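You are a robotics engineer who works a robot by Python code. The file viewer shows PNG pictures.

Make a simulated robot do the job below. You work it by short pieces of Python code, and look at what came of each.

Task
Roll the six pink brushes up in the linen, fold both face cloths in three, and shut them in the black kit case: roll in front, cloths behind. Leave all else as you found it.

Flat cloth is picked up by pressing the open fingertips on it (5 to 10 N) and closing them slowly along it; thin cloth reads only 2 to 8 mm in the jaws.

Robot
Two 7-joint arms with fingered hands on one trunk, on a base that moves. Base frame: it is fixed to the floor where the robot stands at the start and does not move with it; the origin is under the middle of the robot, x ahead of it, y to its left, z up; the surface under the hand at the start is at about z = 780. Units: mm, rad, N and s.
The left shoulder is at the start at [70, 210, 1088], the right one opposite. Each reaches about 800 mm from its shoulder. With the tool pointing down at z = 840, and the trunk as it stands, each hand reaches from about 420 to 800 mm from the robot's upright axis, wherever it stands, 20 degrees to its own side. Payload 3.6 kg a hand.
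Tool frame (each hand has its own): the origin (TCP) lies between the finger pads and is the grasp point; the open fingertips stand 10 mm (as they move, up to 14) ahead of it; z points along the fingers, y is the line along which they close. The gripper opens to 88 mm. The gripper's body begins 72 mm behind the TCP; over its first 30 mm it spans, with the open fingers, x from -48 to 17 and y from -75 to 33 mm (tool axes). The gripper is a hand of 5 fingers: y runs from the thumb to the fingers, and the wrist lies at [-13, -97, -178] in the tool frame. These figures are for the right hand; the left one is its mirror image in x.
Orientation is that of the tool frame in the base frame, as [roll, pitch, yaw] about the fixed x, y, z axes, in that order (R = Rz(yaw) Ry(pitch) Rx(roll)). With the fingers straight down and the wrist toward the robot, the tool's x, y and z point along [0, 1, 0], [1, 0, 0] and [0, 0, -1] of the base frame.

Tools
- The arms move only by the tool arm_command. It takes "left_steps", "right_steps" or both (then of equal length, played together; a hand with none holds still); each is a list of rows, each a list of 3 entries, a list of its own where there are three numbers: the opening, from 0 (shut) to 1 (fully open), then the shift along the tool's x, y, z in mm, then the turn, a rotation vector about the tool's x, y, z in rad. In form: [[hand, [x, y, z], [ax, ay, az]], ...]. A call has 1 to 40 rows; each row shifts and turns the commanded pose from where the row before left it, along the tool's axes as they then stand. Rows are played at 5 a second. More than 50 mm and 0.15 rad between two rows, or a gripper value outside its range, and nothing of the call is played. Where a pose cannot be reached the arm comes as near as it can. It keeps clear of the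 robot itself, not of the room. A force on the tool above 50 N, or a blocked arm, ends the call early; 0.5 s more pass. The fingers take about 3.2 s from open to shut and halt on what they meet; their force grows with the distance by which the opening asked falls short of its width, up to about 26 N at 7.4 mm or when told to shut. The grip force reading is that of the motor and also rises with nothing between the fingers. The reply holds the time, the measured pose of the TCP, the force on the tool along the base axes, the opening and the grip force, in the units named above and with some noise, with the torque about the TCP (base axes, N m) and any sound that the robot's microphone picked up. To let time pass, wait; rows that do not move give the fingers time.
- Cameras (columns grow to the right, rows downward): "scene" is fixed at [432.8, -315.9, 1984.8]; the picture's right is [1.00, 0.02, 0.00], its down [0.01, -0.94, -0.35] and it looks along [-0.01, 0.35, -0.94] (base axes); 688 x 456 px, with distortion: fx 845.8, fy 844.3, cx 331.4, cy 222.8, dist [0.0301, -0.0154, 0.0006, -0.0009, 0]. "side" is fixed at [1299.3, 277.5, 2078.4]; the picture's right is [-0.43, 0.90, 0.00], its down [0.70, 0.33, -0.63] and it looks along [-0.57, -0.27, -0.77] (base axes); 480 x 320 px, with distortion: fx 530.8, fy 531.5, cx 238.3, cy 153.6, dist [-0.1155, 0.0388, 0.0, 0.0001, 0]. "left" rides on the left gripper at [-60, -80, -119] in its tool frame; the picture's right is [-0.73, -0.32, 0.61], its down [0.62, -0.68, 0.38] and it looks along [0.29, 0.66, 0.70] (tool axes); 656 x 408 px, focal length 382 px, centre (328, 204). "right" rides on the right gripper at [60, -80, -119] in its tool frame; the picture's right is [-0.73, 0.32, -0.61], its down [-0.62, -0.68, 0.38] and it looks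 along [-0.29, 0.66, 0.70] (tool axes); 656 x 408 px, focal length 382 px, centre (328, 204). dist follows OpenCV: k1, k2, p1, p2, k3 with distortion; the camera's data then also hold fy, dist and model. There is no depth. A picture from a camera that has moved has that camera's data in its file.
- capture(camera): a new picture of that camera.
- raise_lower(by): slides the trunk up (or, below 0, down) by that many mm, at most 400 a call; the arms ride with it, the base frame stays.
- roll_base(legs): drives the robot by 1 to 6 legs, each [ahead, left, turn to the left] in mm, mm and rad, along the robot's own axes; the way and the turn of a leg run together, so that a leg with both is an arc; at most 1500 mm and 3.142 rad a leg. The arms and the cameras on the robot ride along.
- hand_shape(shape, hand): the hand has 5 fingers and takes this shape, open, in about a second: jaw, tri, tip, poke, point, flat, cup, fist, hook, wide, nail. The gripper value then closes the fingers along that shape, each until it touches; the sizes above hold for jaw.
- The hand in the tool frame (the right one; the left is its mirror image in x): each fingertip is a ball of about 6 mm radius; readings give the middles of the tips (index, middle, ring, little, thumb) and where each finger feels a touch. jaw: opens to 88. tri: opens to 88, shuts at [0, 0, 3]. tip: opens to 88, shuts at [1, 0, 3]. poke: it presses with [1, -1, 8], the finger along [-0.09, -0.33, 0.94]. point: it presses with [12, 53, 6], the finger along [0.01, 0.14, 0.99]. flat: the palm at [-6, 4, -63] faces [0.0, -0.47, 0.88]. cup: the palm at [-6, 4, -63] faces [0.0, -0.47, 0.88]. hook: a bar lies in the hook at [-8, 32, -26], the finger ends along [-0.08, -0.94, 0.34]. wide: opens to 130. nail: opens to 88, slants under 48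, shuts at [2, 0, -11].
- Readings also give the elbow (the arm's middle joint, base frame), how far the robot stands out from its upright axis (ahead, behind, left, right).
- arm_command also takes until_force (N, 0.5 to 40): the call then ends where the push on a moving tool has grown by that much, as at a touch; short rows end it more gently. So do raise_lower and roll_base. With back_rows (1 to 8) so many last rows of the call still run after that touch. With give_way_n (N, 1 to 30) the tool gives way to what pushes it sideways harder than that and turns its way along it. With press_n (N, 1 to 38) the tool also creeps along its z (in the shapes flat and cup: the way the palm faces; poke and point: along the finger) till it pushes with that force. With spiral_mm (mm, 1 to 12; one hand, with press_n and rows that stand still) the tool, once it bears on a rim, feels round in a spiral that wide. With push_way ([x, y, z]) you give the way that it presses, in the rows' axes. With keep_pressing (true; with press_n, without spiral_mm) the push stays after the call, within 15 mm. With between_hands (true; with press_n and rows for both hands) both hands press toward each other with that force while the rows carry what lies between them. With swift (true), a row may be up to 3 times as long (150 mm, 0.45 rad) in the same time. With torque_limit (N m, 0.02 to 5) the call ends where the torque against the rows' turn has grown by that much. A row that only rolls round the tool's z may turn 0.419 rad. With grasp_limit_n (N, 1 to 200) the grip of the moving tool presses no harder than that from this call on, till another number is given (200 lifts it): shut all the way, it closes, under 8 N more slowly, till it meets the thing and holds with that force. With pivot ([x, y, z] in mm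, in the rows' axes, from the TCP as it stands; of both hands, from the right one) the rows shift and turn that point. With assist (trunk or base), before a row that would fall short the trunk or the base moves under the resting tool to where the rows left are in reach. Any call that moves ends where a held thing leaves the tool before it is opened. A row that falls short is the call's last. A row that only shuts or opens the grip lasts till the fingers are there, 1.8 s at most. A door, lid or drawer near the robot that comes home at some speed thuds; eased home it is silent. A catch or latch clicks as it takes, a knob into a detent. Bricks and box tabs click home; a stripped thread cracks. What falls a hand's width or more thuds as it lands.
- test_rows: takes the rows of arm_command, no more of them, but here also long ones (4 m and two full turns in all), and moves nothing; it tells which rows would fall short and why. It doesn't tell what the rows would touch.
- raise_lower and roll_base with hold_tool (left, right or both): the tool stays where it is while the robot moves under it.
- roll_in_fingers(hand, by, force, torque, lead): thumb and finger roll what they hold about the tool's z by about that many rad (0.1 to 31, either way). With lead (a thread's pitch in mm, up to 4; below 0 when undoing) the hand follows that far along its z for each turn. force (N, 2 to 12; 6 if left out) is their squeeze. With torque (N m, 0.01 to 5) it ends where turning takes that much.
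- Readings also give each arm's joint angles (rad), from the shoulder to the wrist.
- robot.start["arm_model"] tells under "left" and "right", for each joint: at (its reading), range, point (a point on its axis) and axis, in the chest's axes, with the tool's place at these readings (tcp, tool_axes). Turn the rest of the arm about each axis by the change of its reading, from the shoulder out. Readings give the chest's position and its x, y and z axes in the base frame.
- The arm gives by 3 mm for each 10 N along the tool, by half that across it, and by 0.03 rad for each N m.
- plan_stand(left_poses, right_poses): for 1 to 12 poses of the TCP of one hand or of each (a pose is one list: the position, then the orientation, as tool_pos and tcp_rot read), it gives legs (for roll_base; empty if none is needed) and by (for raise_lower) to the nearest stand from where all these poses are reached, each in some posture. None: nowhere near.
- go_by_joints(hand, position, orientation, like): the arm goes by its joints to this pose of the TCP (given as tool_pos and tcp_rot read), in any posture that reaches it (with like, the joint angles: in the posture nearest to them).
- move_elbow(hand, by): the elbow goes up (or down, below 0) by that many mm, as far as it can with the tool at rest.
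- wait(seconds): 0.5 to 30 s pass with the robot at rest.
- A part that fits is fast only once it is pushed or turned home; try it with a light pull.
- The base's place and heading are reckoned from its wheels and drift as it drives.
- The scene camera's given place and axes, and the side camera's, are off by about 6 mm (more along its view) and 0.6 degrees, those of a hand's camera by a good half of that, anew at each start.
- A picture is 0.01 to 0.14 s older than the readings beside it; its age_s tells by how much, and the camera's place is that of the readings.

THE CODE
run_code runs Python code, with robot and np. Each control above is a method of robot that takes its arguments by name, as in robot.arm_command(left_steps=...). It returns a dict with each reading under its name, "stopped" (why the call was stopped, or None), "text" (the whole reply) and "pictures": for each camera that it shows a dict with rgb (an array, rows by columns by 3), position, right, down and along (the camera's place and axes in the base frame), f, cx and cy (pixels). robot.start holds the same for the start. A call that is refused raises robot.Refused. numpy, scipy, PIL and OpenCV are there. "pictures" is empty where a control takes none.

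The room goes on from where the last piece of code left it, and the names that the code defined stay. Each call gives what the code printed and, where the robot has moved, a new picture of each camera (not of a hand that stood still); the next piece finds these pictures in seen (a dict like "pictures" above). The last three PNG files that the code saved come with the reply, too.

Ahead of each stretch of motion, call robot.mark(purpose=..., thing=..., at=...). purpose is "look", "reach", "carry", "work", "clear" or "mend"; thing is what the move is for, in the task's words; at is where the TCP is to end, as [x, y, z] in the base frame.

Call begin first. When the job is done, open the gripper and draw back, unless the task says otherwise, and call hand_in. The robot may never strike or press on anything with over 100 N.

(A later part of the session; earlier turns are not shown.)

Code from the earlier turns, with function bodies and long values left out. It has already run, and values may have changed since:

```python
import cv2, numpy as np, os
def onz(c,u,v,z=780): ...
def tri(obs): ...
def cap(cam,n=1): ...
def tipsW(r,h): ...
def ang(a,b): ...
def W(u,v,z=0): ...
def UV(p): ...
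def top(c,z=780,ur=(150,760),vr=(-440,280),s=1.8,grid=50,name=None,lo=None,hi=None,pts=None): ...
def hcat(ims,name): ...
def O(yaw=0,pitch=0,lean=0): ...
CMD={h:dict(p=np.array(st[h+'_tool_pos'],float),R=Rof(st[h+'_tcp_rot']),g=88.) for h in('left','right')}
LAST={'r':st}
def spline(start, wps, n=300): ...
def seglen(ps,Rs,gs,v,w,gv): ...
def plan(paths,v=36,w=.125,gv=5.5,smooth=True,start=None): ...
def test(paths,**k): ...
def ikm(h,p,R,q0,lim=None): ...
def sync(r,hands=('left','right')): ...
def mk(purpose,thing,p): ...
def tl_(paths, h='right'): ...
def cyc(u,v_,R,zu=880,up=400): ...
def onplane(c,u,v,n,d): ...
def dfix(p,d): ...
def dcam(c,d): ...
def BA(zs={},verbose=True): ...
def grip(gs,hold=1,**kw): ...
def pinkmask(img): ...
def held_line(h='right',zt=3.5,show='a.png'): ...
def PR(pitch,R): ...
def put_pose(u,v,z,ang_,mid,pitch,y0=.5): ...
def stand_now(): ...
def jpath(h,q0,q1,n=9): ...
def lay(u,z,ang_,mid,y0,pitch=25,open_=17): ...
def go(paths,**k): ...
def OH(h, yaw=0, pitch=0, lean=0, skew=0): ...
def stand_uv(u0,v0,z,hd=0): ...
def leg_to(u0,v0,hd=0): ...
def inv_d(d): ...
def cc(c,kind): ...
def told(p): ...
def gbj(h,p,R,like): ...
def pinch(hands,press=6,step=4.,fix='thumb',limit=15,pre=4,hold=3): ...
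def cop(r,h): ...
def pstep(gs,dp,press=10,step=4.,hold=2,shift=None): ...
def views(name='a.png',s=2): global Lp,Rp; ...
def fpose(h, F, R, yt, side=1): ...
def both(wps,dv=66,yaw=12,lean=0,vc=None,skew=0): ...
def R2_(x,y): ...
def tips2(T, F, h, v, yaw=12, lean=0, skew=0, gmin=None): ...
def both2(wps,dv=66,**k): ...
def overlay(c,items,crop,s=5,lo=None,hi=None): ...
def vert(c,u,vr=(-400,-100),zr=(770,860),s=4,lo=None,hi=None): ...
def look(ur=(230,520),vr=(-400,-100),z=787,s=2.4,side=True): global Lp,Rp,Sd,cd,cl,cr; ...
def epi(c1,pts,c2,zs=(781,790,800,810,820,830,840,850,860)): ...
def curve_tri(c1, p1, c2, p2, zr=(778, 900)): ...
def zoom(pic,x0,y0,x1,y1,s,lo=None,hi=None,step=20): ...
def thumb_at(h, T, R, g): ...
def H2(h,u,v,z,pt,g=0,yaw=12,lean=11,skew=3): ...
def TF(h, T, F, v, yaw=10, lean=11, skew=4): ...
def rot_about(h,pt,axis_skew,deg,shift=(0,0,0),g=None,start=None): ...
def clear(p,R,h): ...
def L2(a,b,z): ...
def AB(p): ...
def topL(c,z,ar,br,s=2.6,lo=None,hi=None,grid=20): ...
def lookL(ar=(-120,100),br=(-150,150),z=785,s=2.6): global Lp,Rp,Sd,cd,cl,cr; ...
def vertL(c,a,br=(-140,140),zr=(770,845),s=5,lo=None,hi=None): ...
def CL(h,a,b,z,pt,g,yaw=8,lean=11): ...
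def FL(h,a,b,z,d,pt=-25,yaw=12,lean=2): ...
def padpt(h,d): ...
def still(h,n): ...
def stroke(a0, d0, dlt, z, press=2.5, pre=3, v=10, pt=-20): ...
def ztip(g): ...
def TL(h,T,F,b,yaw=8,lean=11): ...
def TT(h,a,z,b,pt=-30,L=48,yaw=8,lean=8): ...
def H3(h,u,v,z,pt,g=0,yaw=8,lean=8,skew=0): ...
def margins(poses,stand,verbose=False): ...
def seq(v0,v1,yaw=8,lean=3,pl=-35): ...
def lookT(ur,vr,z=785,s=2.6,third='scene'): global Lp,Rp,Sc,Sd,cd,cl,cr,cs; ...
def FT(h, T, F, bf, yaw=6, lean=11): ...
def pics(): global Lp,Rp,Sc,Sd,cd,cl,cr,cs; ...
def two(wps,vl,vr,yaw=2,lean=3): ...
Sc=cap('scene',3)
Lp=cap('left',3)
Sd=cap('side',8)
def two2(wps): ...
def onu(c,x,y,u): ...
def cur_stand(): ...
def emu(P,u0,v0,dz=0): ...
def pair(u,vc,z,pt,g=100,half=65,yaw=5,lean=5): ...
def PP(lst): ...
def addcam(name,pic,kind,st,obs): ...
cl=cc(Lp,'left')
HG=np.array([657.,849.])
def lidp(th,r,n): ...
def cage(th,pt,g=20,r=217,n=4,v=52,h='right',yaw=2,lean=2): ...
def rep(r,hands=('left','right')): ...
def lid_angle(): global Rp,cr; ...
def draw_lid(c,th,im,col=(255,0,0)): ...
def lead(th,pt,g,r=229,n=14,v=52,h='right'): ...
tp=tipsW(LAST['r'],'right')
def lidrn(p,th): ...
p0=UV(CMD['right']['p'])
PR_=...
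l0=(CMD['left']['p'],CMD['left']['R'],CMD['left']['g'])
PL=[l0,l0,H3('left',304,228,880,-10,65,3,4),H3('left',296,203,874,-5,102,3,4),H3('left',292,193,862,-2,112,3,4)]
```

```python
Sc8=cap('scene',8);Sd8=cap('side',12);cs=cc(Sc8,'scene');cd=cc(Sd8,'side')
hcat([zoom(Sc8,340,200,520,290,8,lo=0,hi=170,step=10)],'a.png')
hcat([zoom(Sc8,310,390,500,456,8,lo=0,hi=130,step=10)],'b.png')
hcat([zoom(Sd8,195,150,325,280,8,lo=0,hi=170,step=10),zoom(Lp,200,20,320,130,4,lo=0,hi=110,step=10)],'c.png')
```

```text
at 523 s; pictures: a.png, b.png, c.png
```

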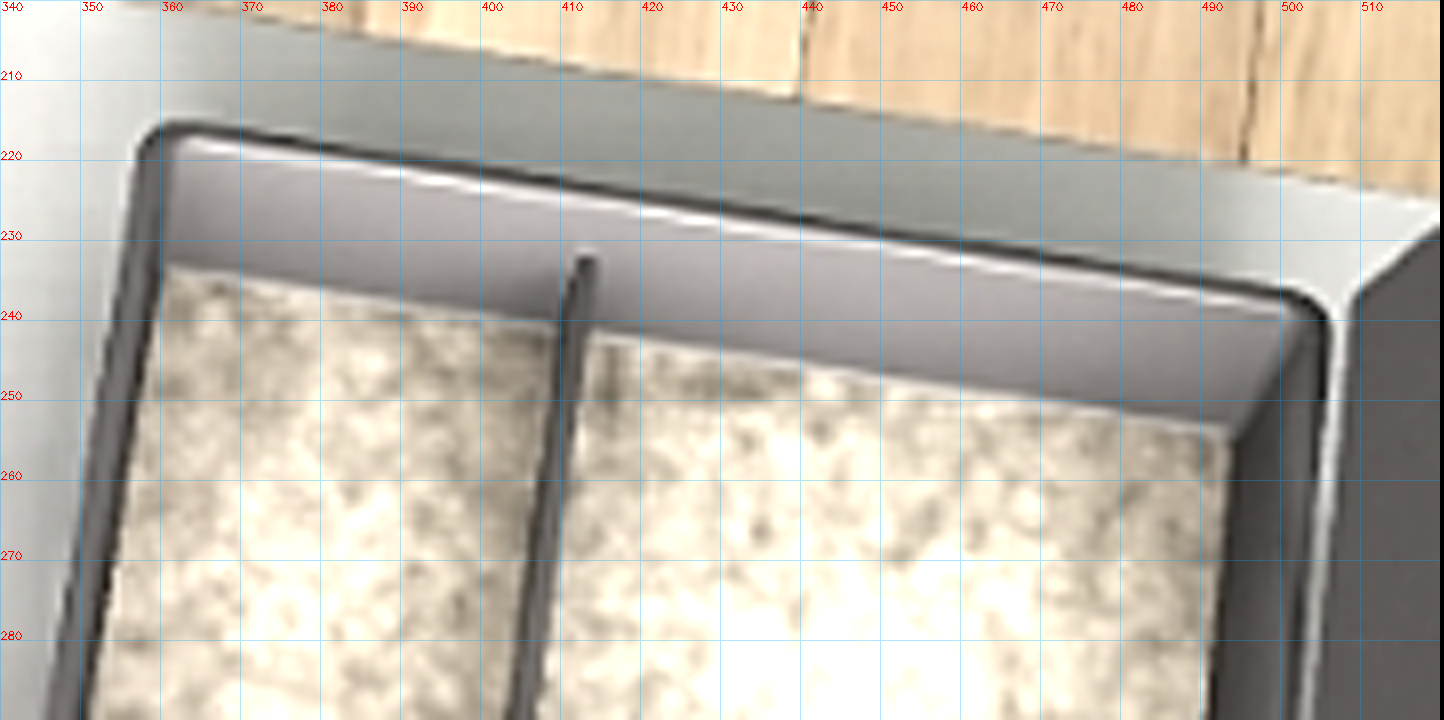

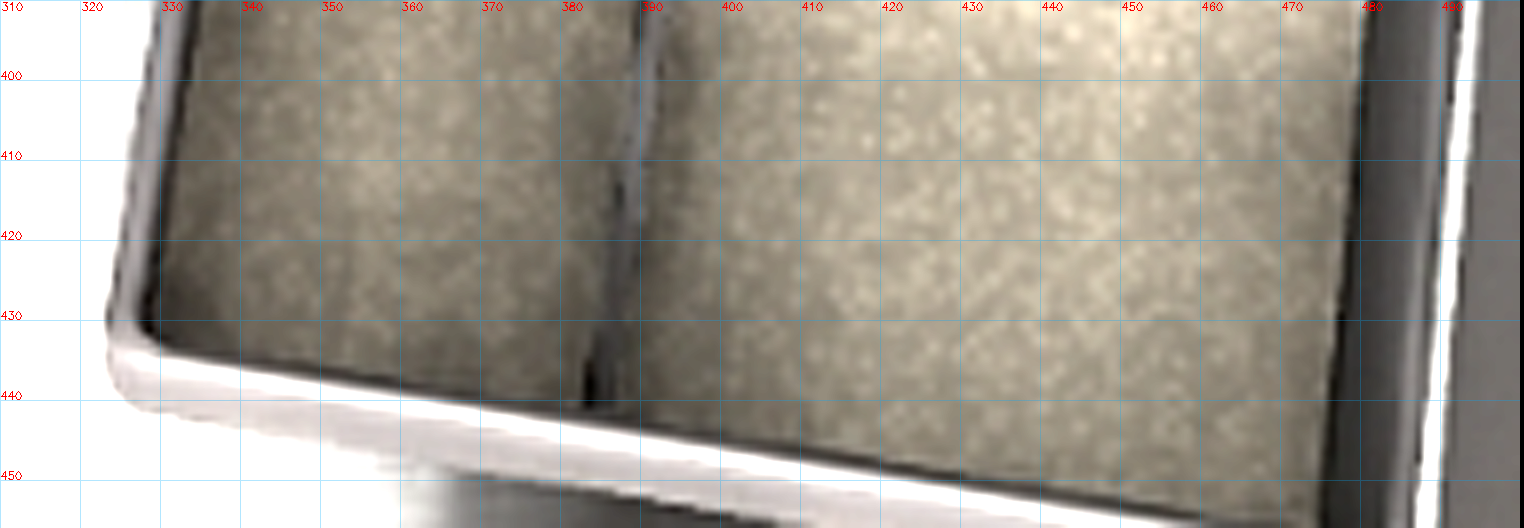

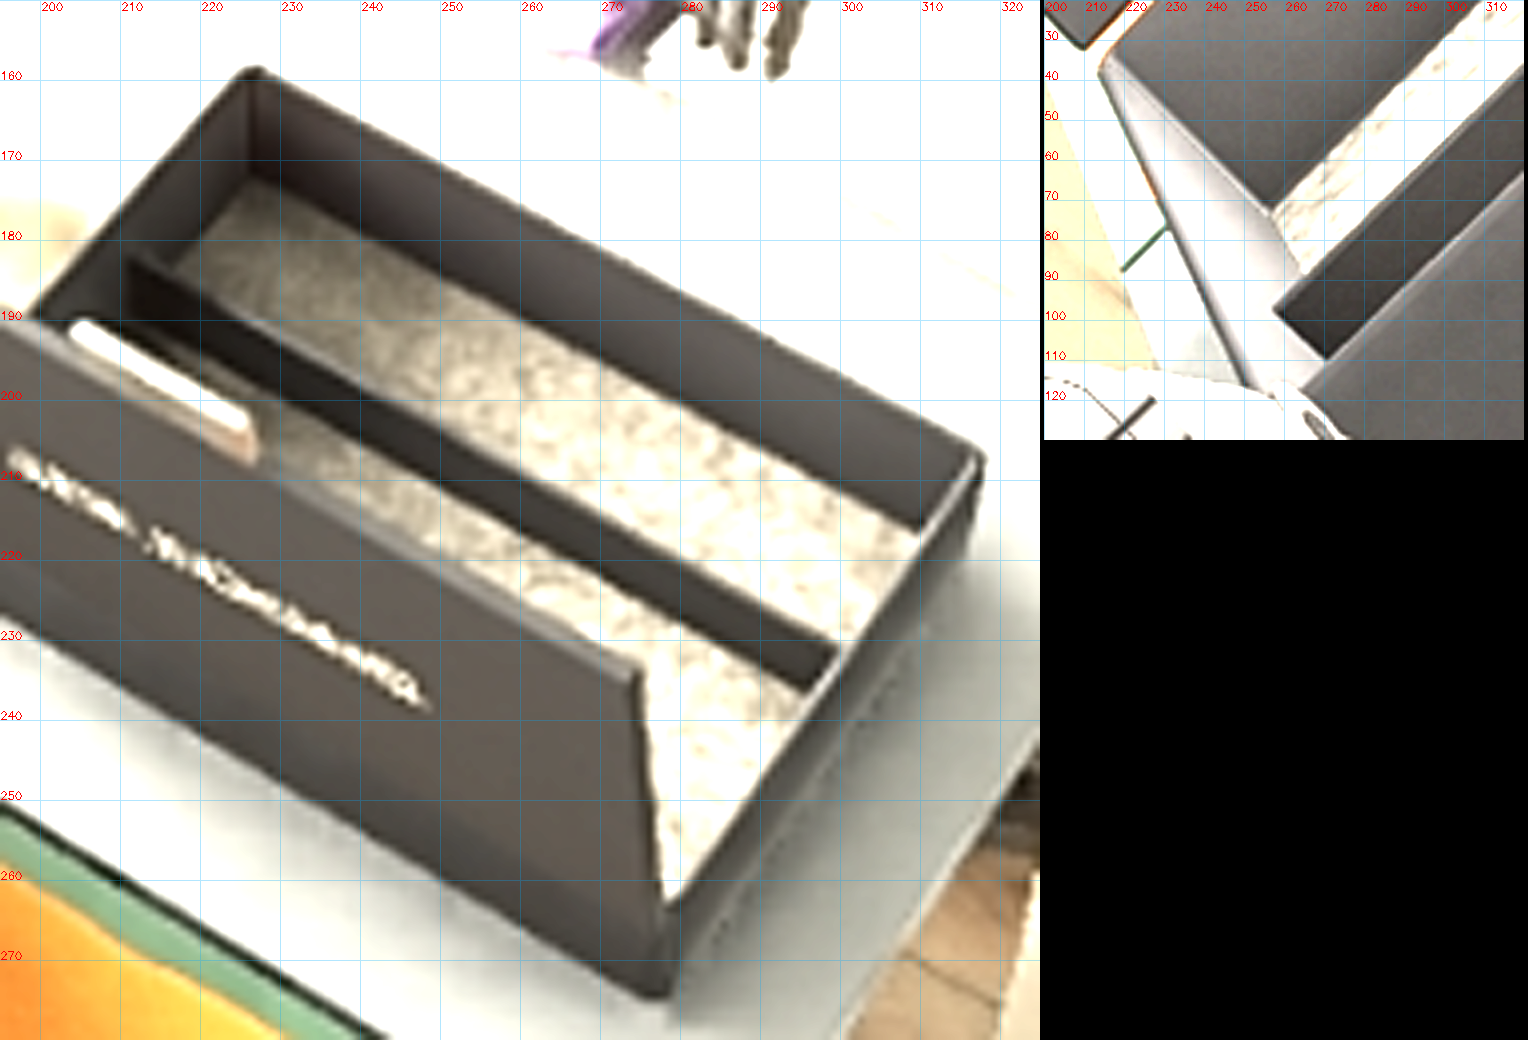

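```python
for nm,obs in [('floorFL',[(cs,493.7,253.5),(cl,257,72.5)]),('divTopL',[(cs,413.2,232.2),(cl,257.3,96.8)]),('rimFL',[(cs,502.5,239),(cl,217,35)])]:
    p,res=tri(obs);print(nm,AB(p),np.round(res,1))
def oz(c,x,y,z): return AB(onz(c,x,y,z))
for z in(786,789): print('floor',z,oz(cs,360.3,233,z),oz(cs,409.3,240.5,z),oz(cs,413.3,241.3,z),oz(cs,493.7,253.5,z),oz(cs,474.6,455,z),'side',oz(cd,226.7,172.5,z),oz(cd,295.5,236.7,z),oz(cd,212,190.5,z))
for z in(818,824): print('div',z,oz(cs,413.2,232.2,z),oz(cs,385,441,z),oz(cd,211,181.8,z),oz(cd,299.5,231,z))
print('rim',oz(cs,362,218.5,849),oz(cs,502.5,239.5,849),oz(cs,327.5,433.3,849),oz(cs,484.5,455,849),oz(cs,487,455,849))
```

```text
floorFL [650.7 204.1 784.1] [1.7 1.7]
divTopL [525.5 204.1 823.3] [0.8 0.8]
rimFL [652.2 205.7 845.5] [1.3 1.3]
floor 786 [448.3 204.9 786. ] [523.1 205.  786. ] [529.2 204.8 786. ] [650.6 205.2 786. ] [652.  -91.2 786. ] side [449.6 -99.1 786. ] [526.1 188.8 786. ] [529.3 -97.  786. ]
floor 789 [448.3 203.8 789. ] [522.9 203.9 789. ] [529.  203.6 789. ] [650.2 204.1 789. ] [651.5 -91.6 789. ] side [451.4 -97.8 789. ] [527.8 189.5 789. ] [530.9 -95.7 789. ]
div 818 [525.7 207.  818. ] [526.6 -96.8 818. ] [ 523.3 -103.5  818. ] [522.1 195.9 818. ]
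div 824 [525.5 204.7 824. ] [526.3 -97.6 824. ] [ 526.7 -100.8  824. ] [525.5 197.2 824. ]
rim [448.7 204.  849. ] [651.7 204.9 849. ] [ 449.3 -103.2  849. ] [655.3 -97.  849. ] [658.5 -96.4 849. ]
at 523 s; pictures: none, as the robot has not moved
```

```python
def GP(uc,L,z,vL,vR,dz=.8,duL=0,duR=0,yaw=3,lean=3):
    return TL('left',(uc+duL-L/2,z),(uc+duL+L/2,z+dz),vL,yaw,lean),TL('right',(uc+duR-L/2,z),(uc+duR+L/2,z+dz),vR,yaw,lean)
def seq(lst): return {'left':[a for a,b in lst],'right':[b for a,b in lst]}
P=seq([GP(289,122,815,196,54,duL=1,duR=-2),GP(289,118,788.2,196,54,duL=1,duR=-2)])
mk('reach','white face cloth',P['left'][-1][0])
r=go(P,v=[24,12])
P=seq([GP(289,100,787.8,195,55,duL=1,duR=-2),GP(289,72,787.8,195,55,duL=1,duR=-2)])
r=go(P,v=8,gv=4.5,grasp_limit_n=6)
lookT((200,400),(-40,290),z=792,s=2.2)
```

```text
rows 5 t 524.3 stopped: None
   left uvz [290.9 192.5 784.9] F [-0.2 -0.3  0. ] w 105.1 grip 0.0
   right uvz [287.1  57.3 785.7] F [-0.9 -0.8 -0.3] w 106.5 grip 0.1
rows 11 t 528.8 stopped: None
   left uvz [290.9 193.1 790.6] F [-0.2 -0.4  0.2] w 70.2 grip 6.4
   right uvz [286.5  57.  791.2] F [-0.8 -0.5 -0.4] w 64.6 grip 5.9
left [[329.7, 185.7, 786.3], [332.1, 199.4, 786.5], [330.7, 213.6, 789.7], [258.6, 194.4, 785.9]]
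right [[320.9, 63.9, 788.2], [324.6, 50.7, 787.6], [322.9, 36.1, 790.4], [256.2, 55.8, 786.7]]
at 530 s; pictures: scene, right, left, side, a.png, b.png, c.png
```

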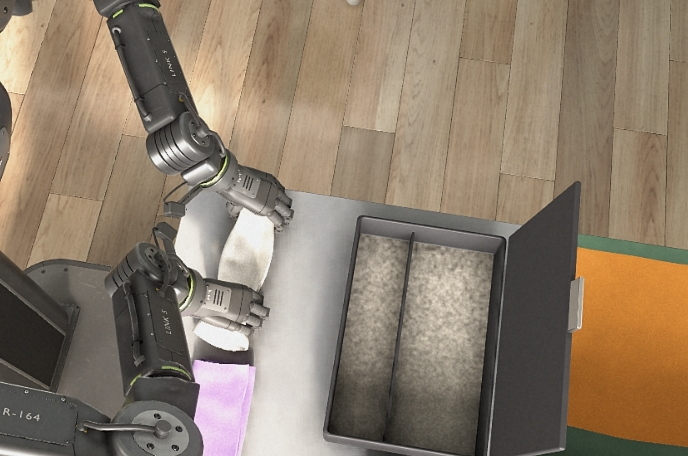

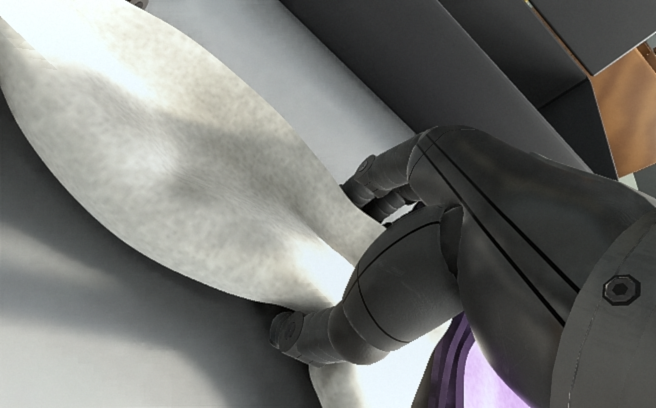

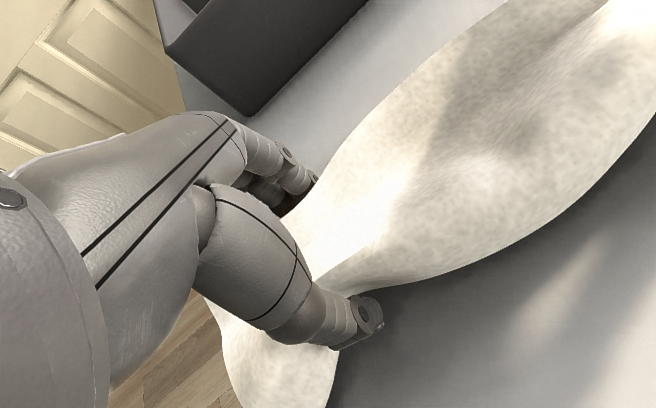

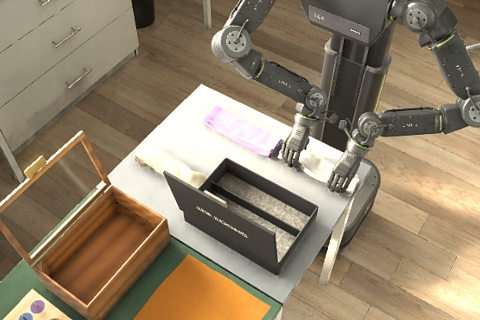

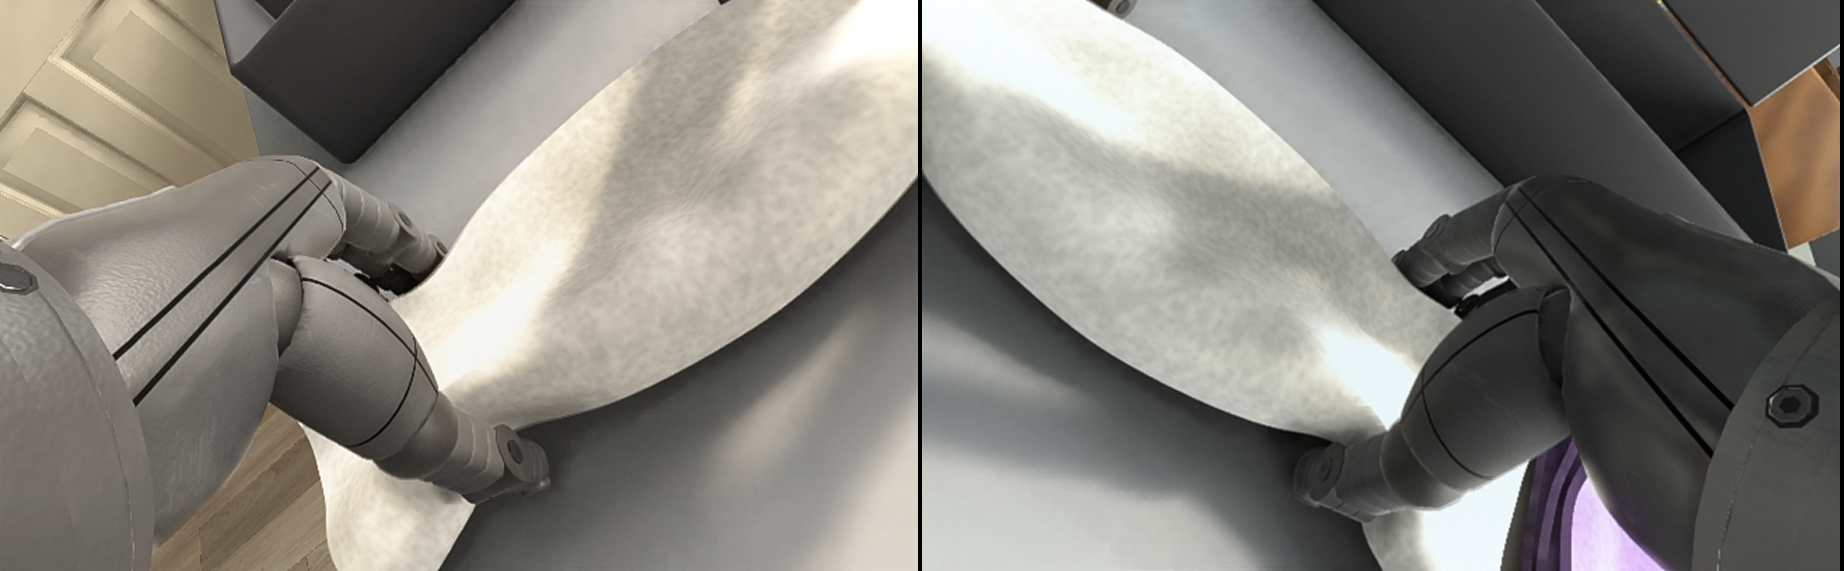

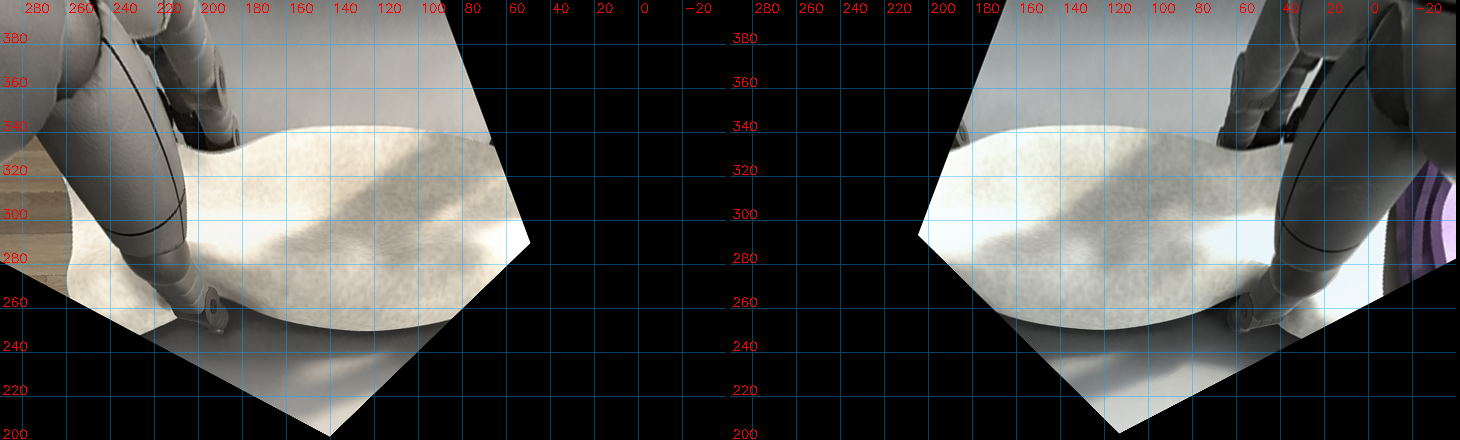

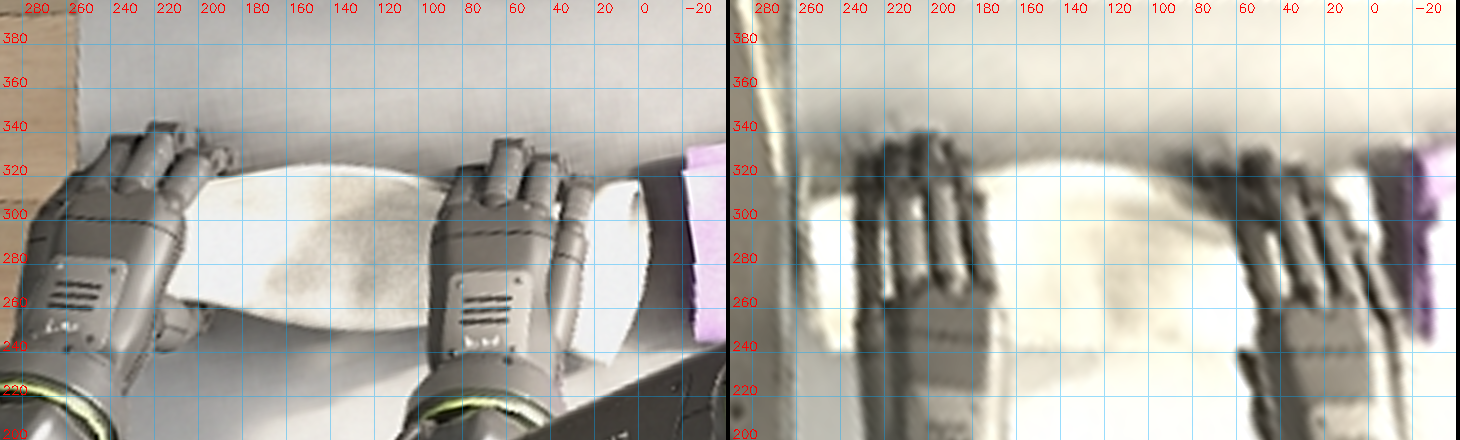

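```python
P=seq([GP(290,60,788.3,195,55,duL=2,duR=-2)])
r=go(P,v=8,gv=4.5,grasp_limit_n=8,hold=2)
P=seq([GP(291,60,822,195,55,duL=2,duR=-2)])
mk('carry','white face cloth',W(590,120,800))
r=go(P,v=12)
lookT((200,400),(-40,290),z=825,s=2.2)
```

```text
rows 5 t 531.1 stopped: None
   left uvz [292.7 193.4 791. ] F [ 0.   0.  -0.3] w 48.3 grip 0.0
   right uvz [287.9  56.4 792.1] F [-1.1 -0.6 -0.2] w 47.8 grip 0.0
rows 3 t 532.3 stopped: None
   left uvz [293.5 193.8 824.6] F [ 0.5 -0.6 -0.8] w 48.3 grip 0.1
   right uvz [288.7  55.8 825.4] F [-0.9 -1.1 -0.5] w 47.8 grip 0.1
left [[322.9, 186.4, 821.4], [324.1, 201.3, 822.1], [325.6, 215.2, 824.3], [262.6, 195.5, 821.5]]
right [[318.1, 62.7, 823.6], [318.6, 48.9, 822.3], [319.6, 35.0, 824.7], [258.5, 54.2, 821.7]]
at 532 s; pictures: scene, right, left, side, a.png, b.png, c.png
```

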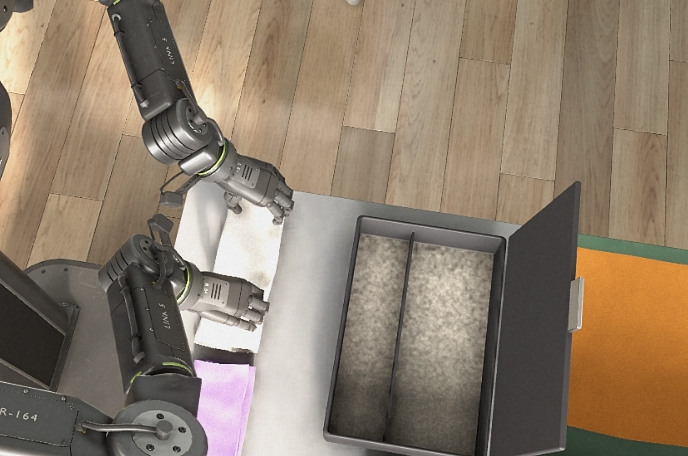

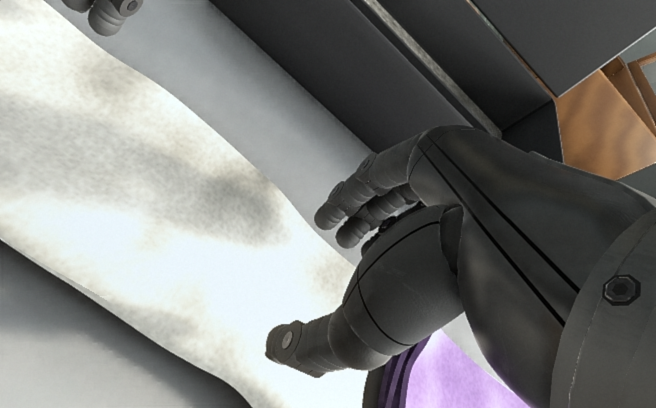

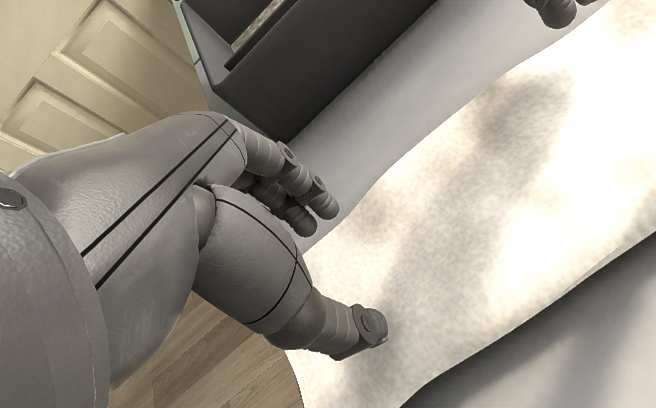

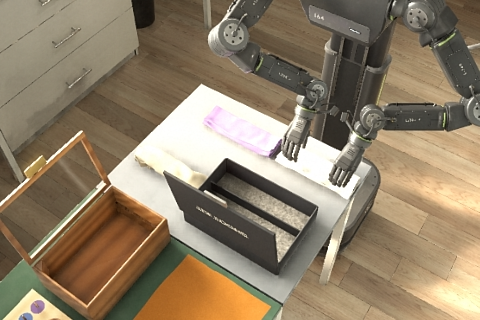

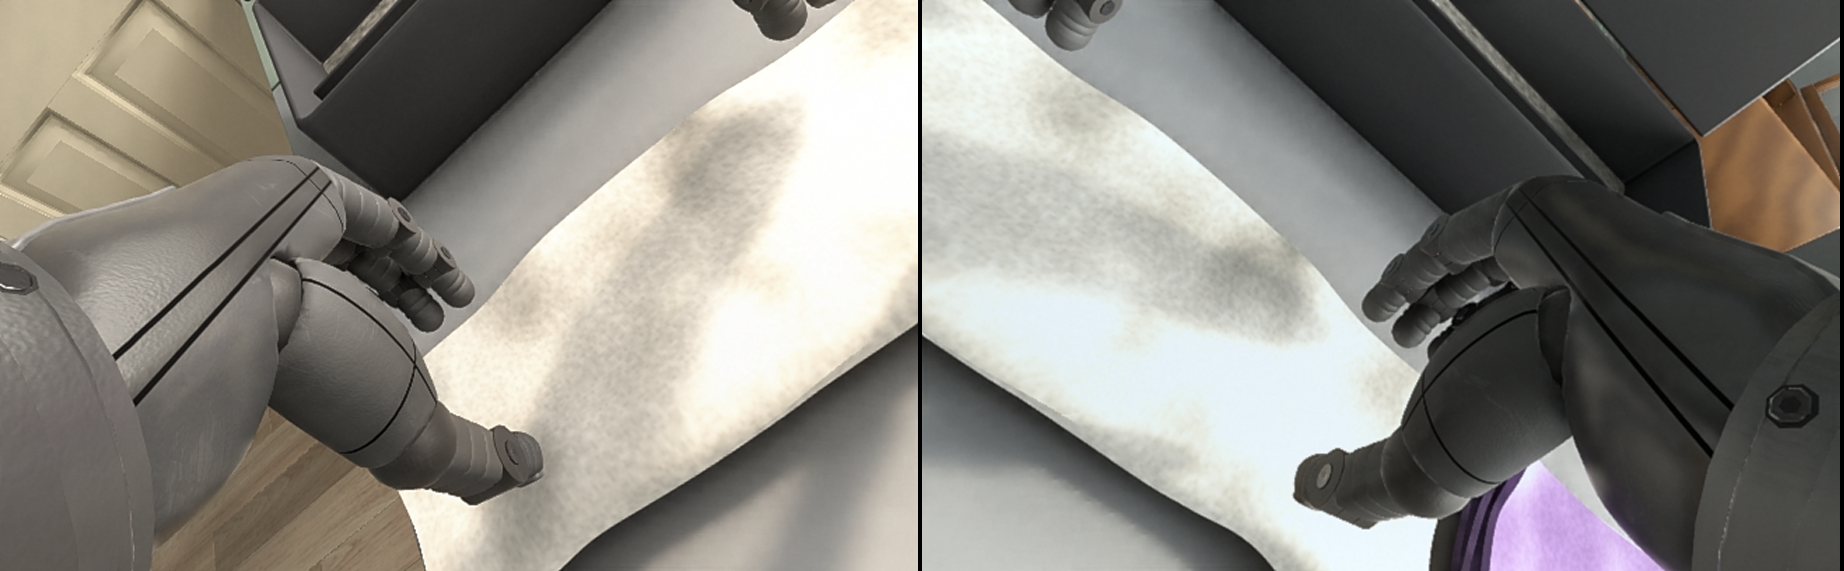

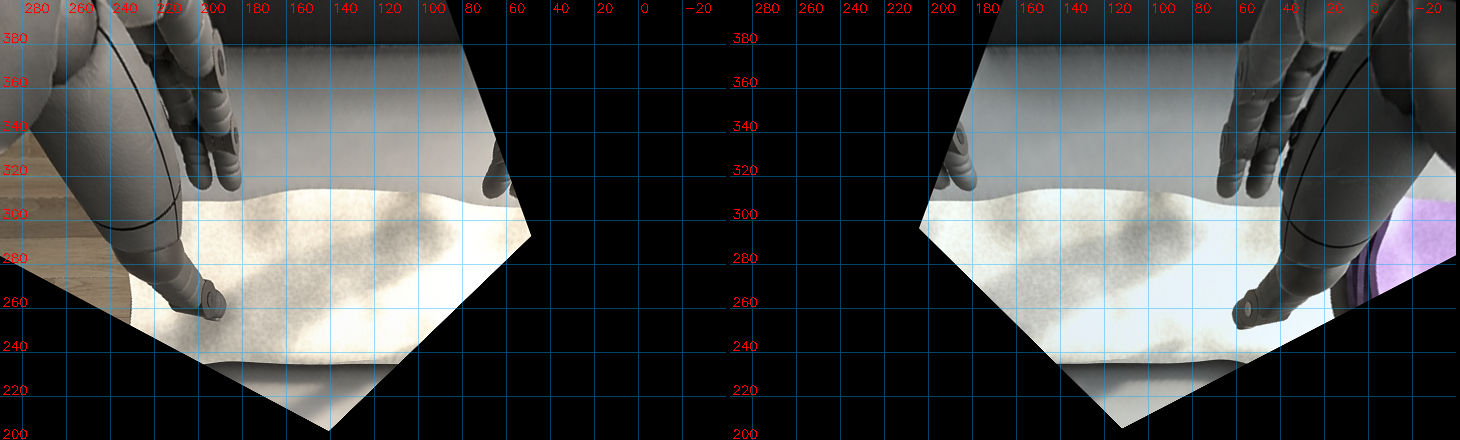

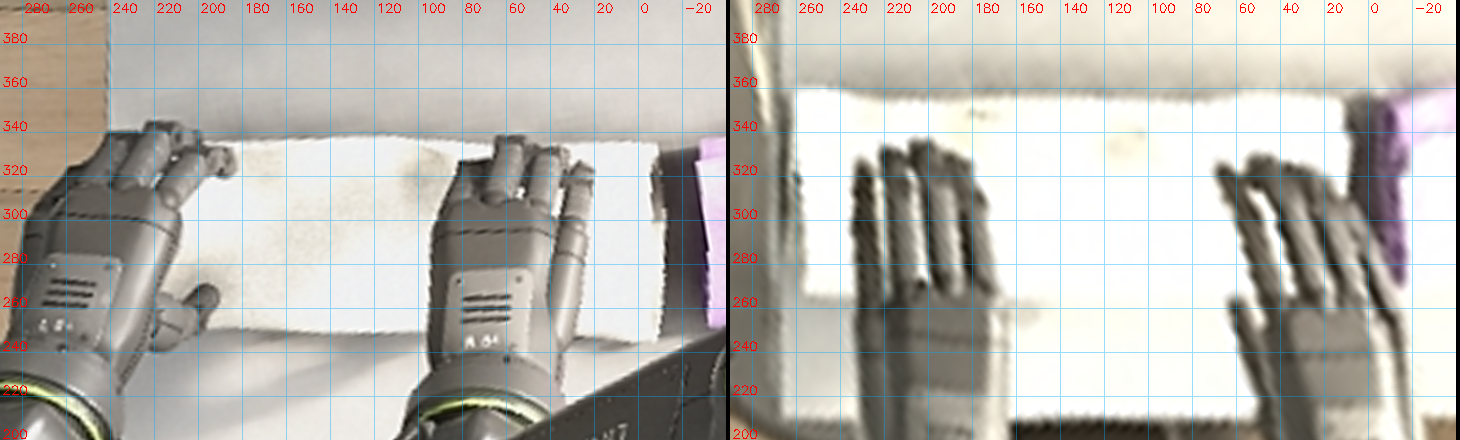

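```python
P=seq([GP(291,116,818,196,54,duL=1,duR=-1),GP(291,118,788.4,196,54,duL=1,duR=-1)])
mk('mend','white face cloth',P['left'][-1][0])
r=go(P,v=[24,12],gv=7,grasp_limit_n=9)
P=seq([GP(291,100,788.2,195,55,duL=1,duR=-1),GP(291,60,788.2,195,55,duL=1,duR=-1),GP(291,34,788.2,194,56,duL=1,duR=-1,dz=.4)])
for h in P: P[h].append((P[h][-1][0],P[h][-1][1],0))
r=go(P,v=8,gv=5.5,grasp_limit_n=9,hold=4)
lookT((200,400),(-40,290),z=800,s=2.2)
```

```text
rows 11 t 535.8 stopped: None
   left uvz [293.  192.6 785.3] F [ 0.2 -0.4  0.1] w 101.2 grip 0.0
   right uvz [289.9  57.2 785.5] F [-1.1 -1.   0.6] w 100.1 grip 0.0
rows 24 t 543.9 stopped: None
   left uvz [293.1 192.8 790.8] F [ 0.5 -0.9  0.8] w 19.8 grip 8.9
   right uvz [289.7  56.7 791.5] F [-0.4 -0.2 -0.1] w 19.1 grip 9.1
left [[308.4, 186.8, 787.8], [309.1, 199.4, 787.8], [306.5, 215.9, 787.9], [281.8, 192.2, 789.4]]
right [[305.1, 62.9, 788.7], [305.6, 49.1, 788.4], [302.7, 33.6, 790.0], [279.2, 58.0, 790.4]]
at 544 s; pictures: scene, right, left, side, a.png, b.png, c.png
```

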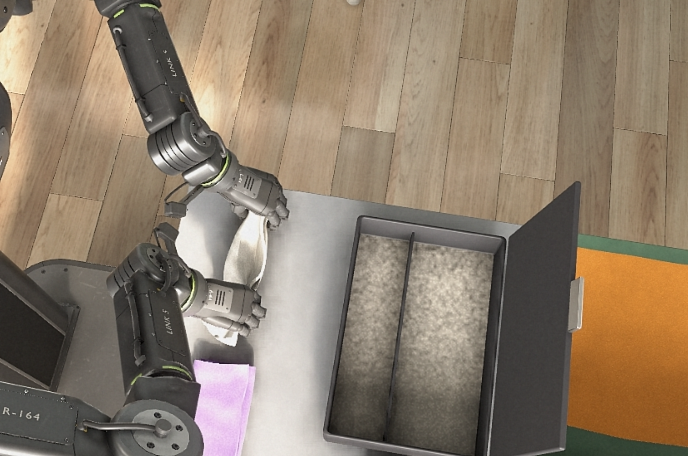

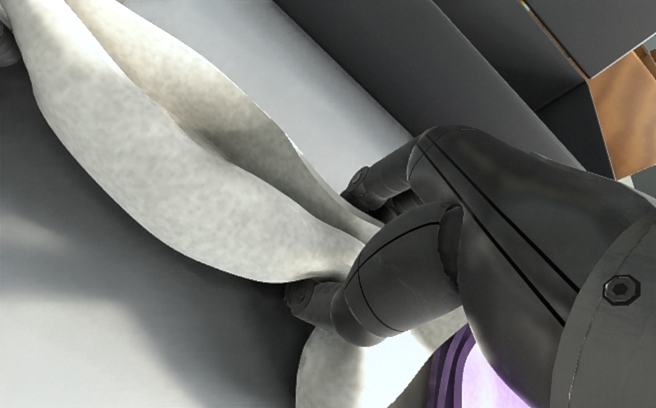

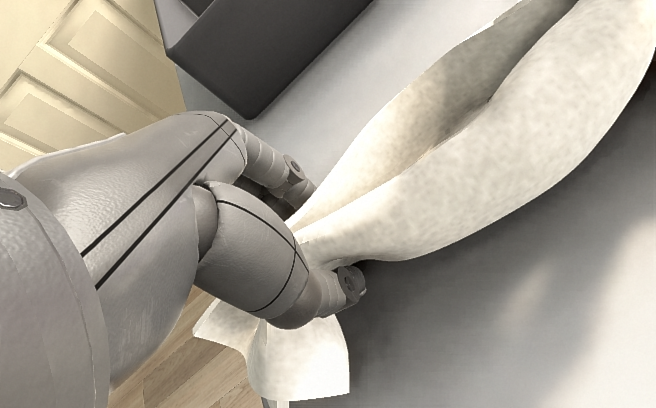

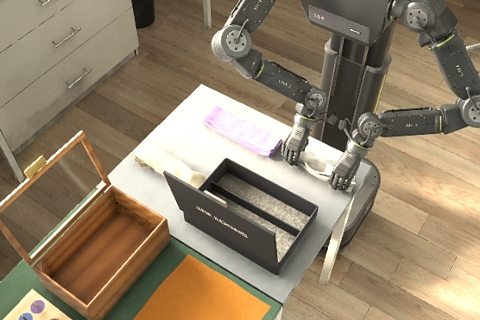

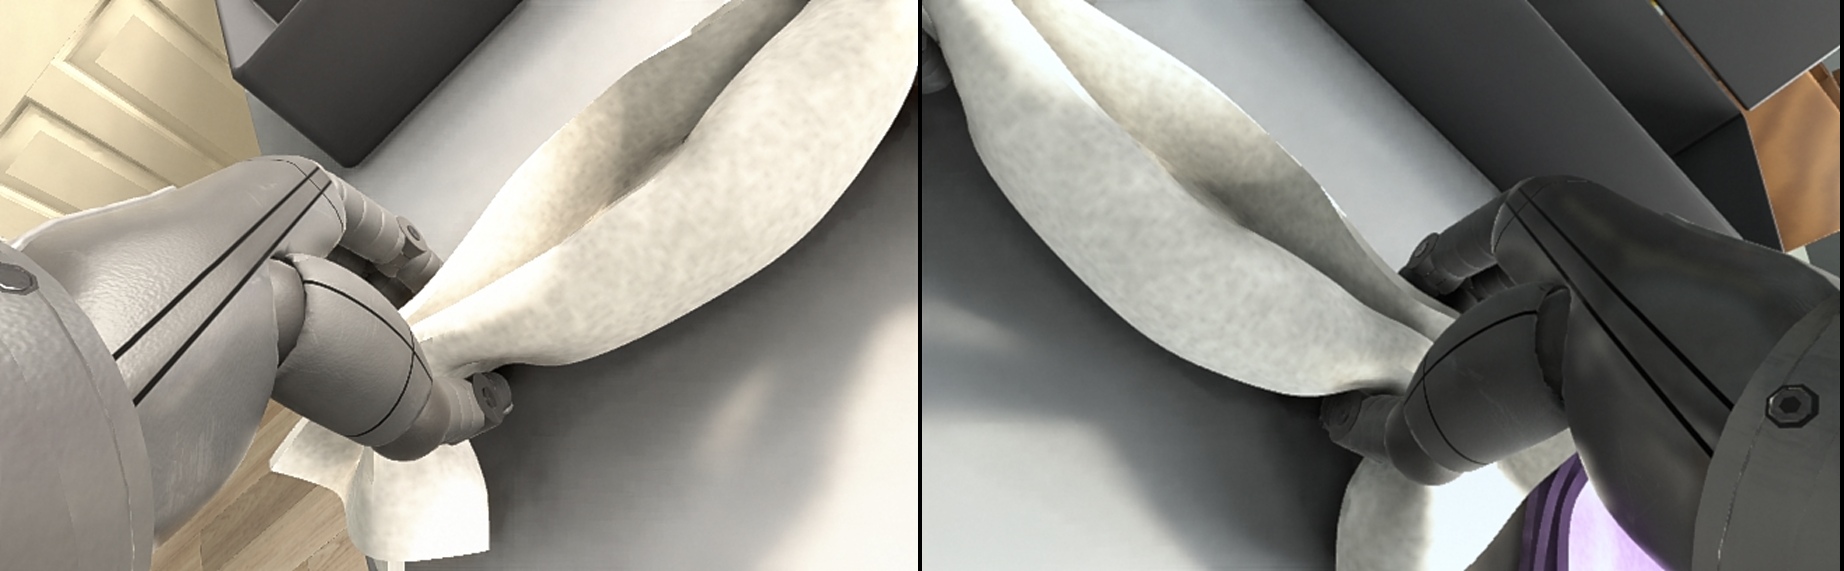

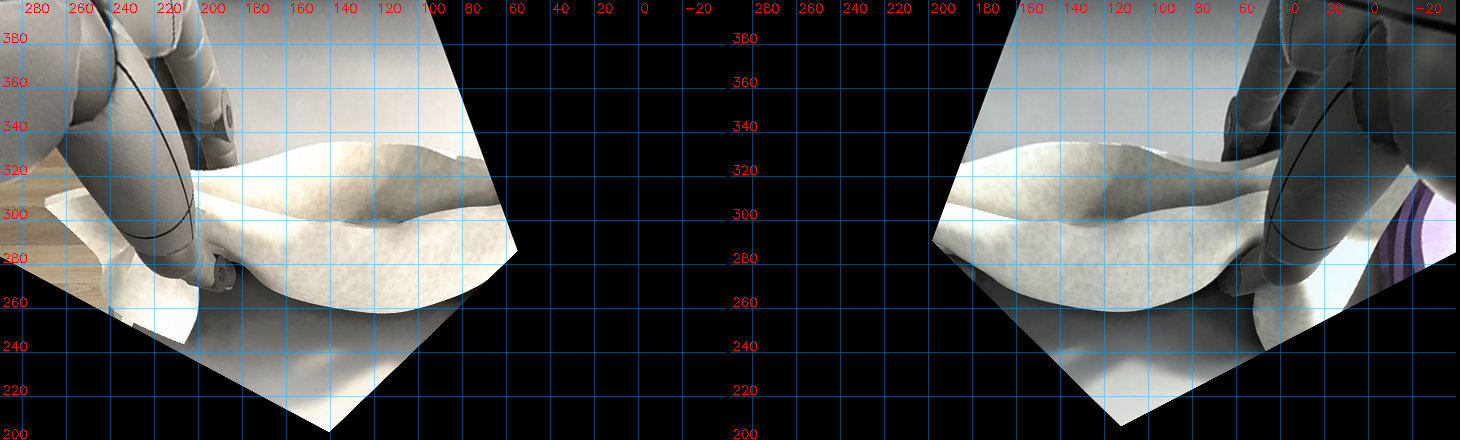

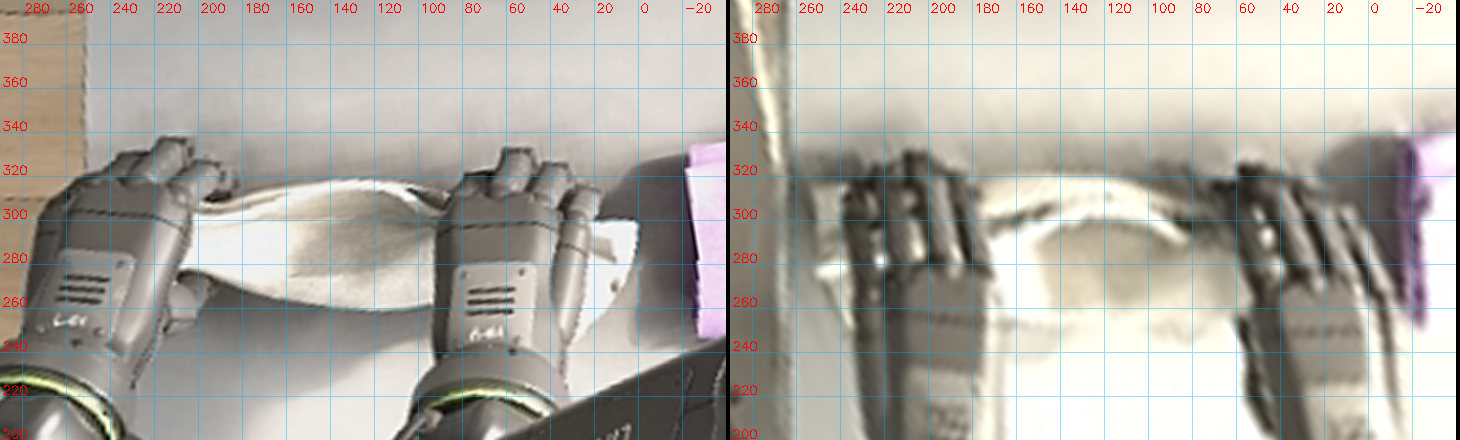

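```python
sync(LAST['r'])
for h in CMD: CMD[h]['g']=0
def PQ(lst,half=68,yaw=3,lean=3):
    return PP([(u,vc,z,pt,g,half,yaw,lean) for u,vc,z,pt,g in lst])
full=[(298,122,830,-1,0),(330,108,885,-2,0),(450,70,900,-3,0),(560,53,895,-4,0),(589,52,860,-4,0),(589,52,799,-4,0)]
print(test(PQ(full))[:250])
mk('carry','white face cloth',W(589,120,799))
r=go(PQ(full[:2]),v=[14,22])
pics()
```

```text
every row is in reach
left fingertips at the last pose, as now bent (base frame): [[614.0, 26.0, 797.0], [618.0, 40.0, 796.0], [617.0, 56.0, 797.0], [620.0, 68.0, 808.0], [589.0, 36.0, 797.0]]
right fingertips at the last pose, as now bent (base fram
rows 6 t 545.7 stopped: None
   left uvz [329.6 175.9 884.2] F [-0.2 -1.  -0.8] w 19.8 grip 9.0
   right uvz [330.1  39.9 885.4] F [-0.8 -0.1 -1.2] w 19.1 grip 9.5
at 546 s; pictures: scene, right, left, side, a.png
```

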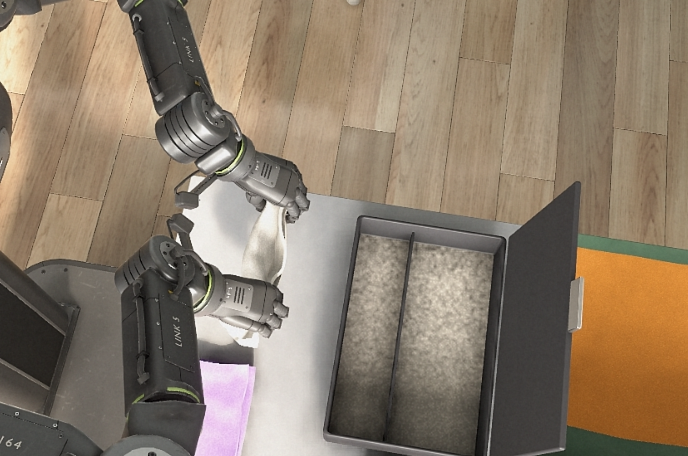

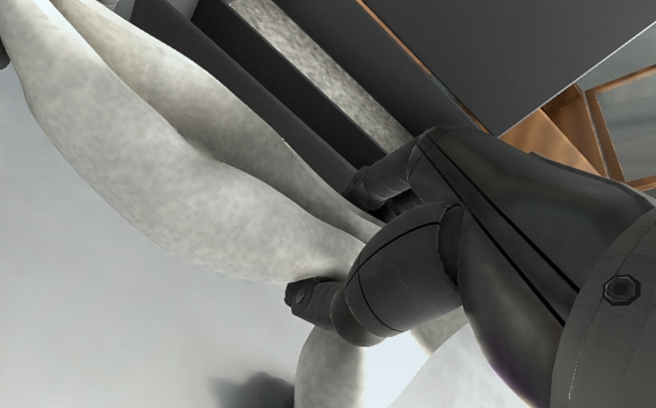

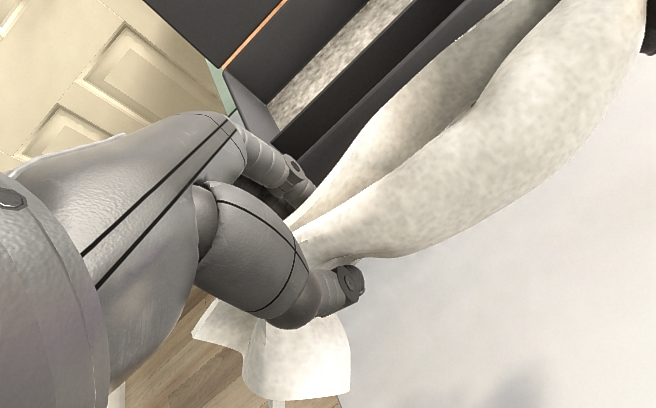

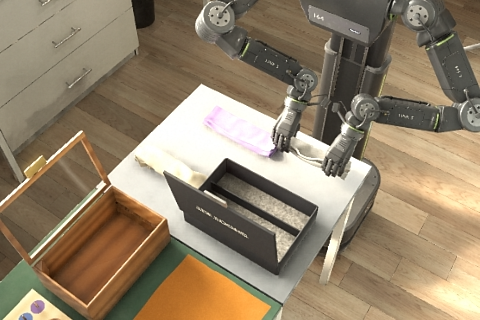

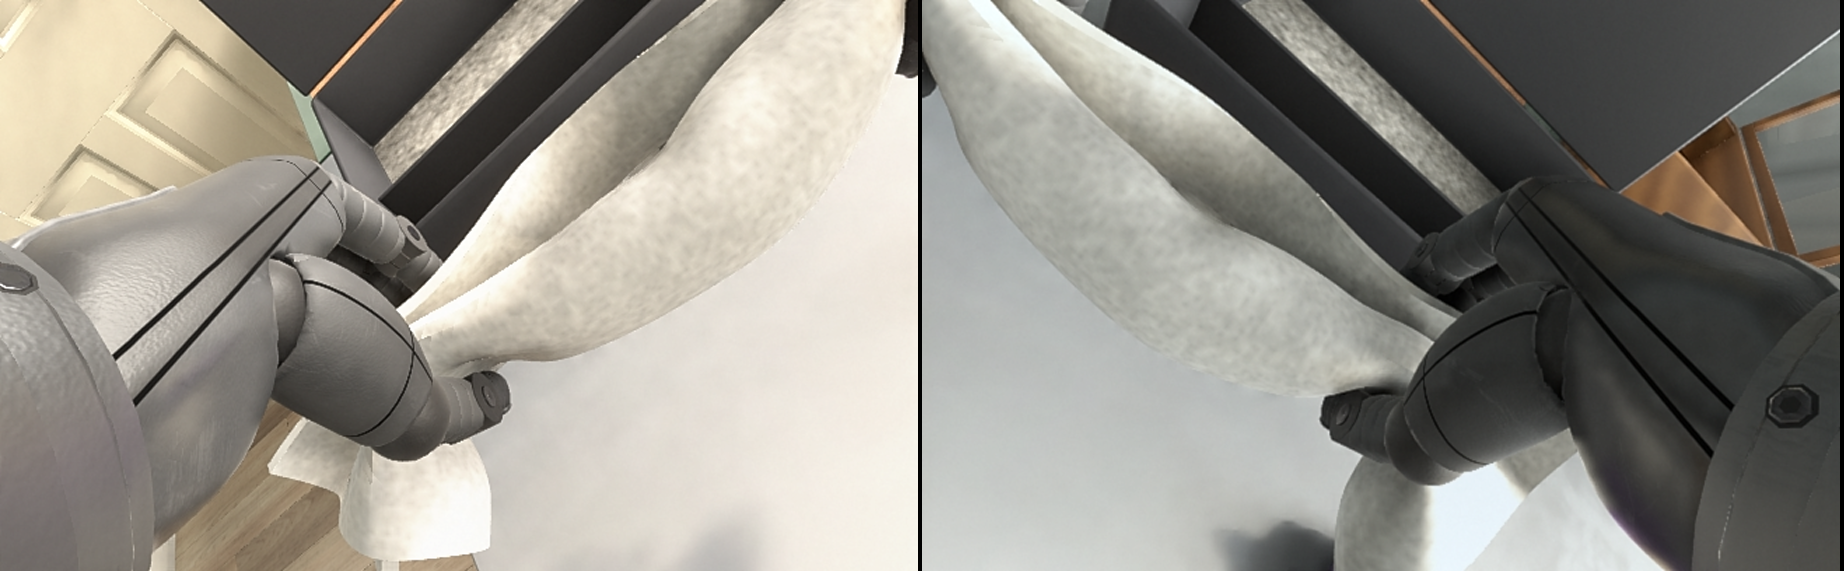

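```python
r=go(PQ([(450,70,895,-3,0),(560,53,888,-3,0),(591,52,852,-3,0),(591,52,820,-3,0)]),v=[30,30,22,14])
r=go(PQ([(591,52,798.5,-3,0)]),v=8,until_force=5)
lookT((430,680),(-130,230),z=800,s=2.1)
```

```text
rows 13 t 549.7 stopped: None
   left uvz [591.2 120.6 819.8] F [-0.1 -0.9  0. ] w 19.8 grip 9.4
   right uvz [592.1 -16.4 819.3] F [-0.2 -0.  -0.3] w 19.1 grip 9.1
rows 3 t 551.0 stopped: None
   left uvz [591.6 120.8 799.1] F [ 0.3 -0.5  2. ] w 20.0 grip 9.2
   right uvz [591.9 -16.5 798.2] F [-0.3  0.2 -0.1] w 19.1 grip 9.0
left [[606.9, 114.8, 796.7], [607.6, 127.5, 796.8], [604.9, 143.9, 796.8], [581.1, 120.0, 798.3]]
right [[607.3, -10.3, 796.0], [607.9, -24.1, 795.6], [604.9, -39.6, 797.0], [581.4, -15.2, 796.8]]
at 551 s; pictures: scene, right, left, side, a.png, b.png, c.png
```

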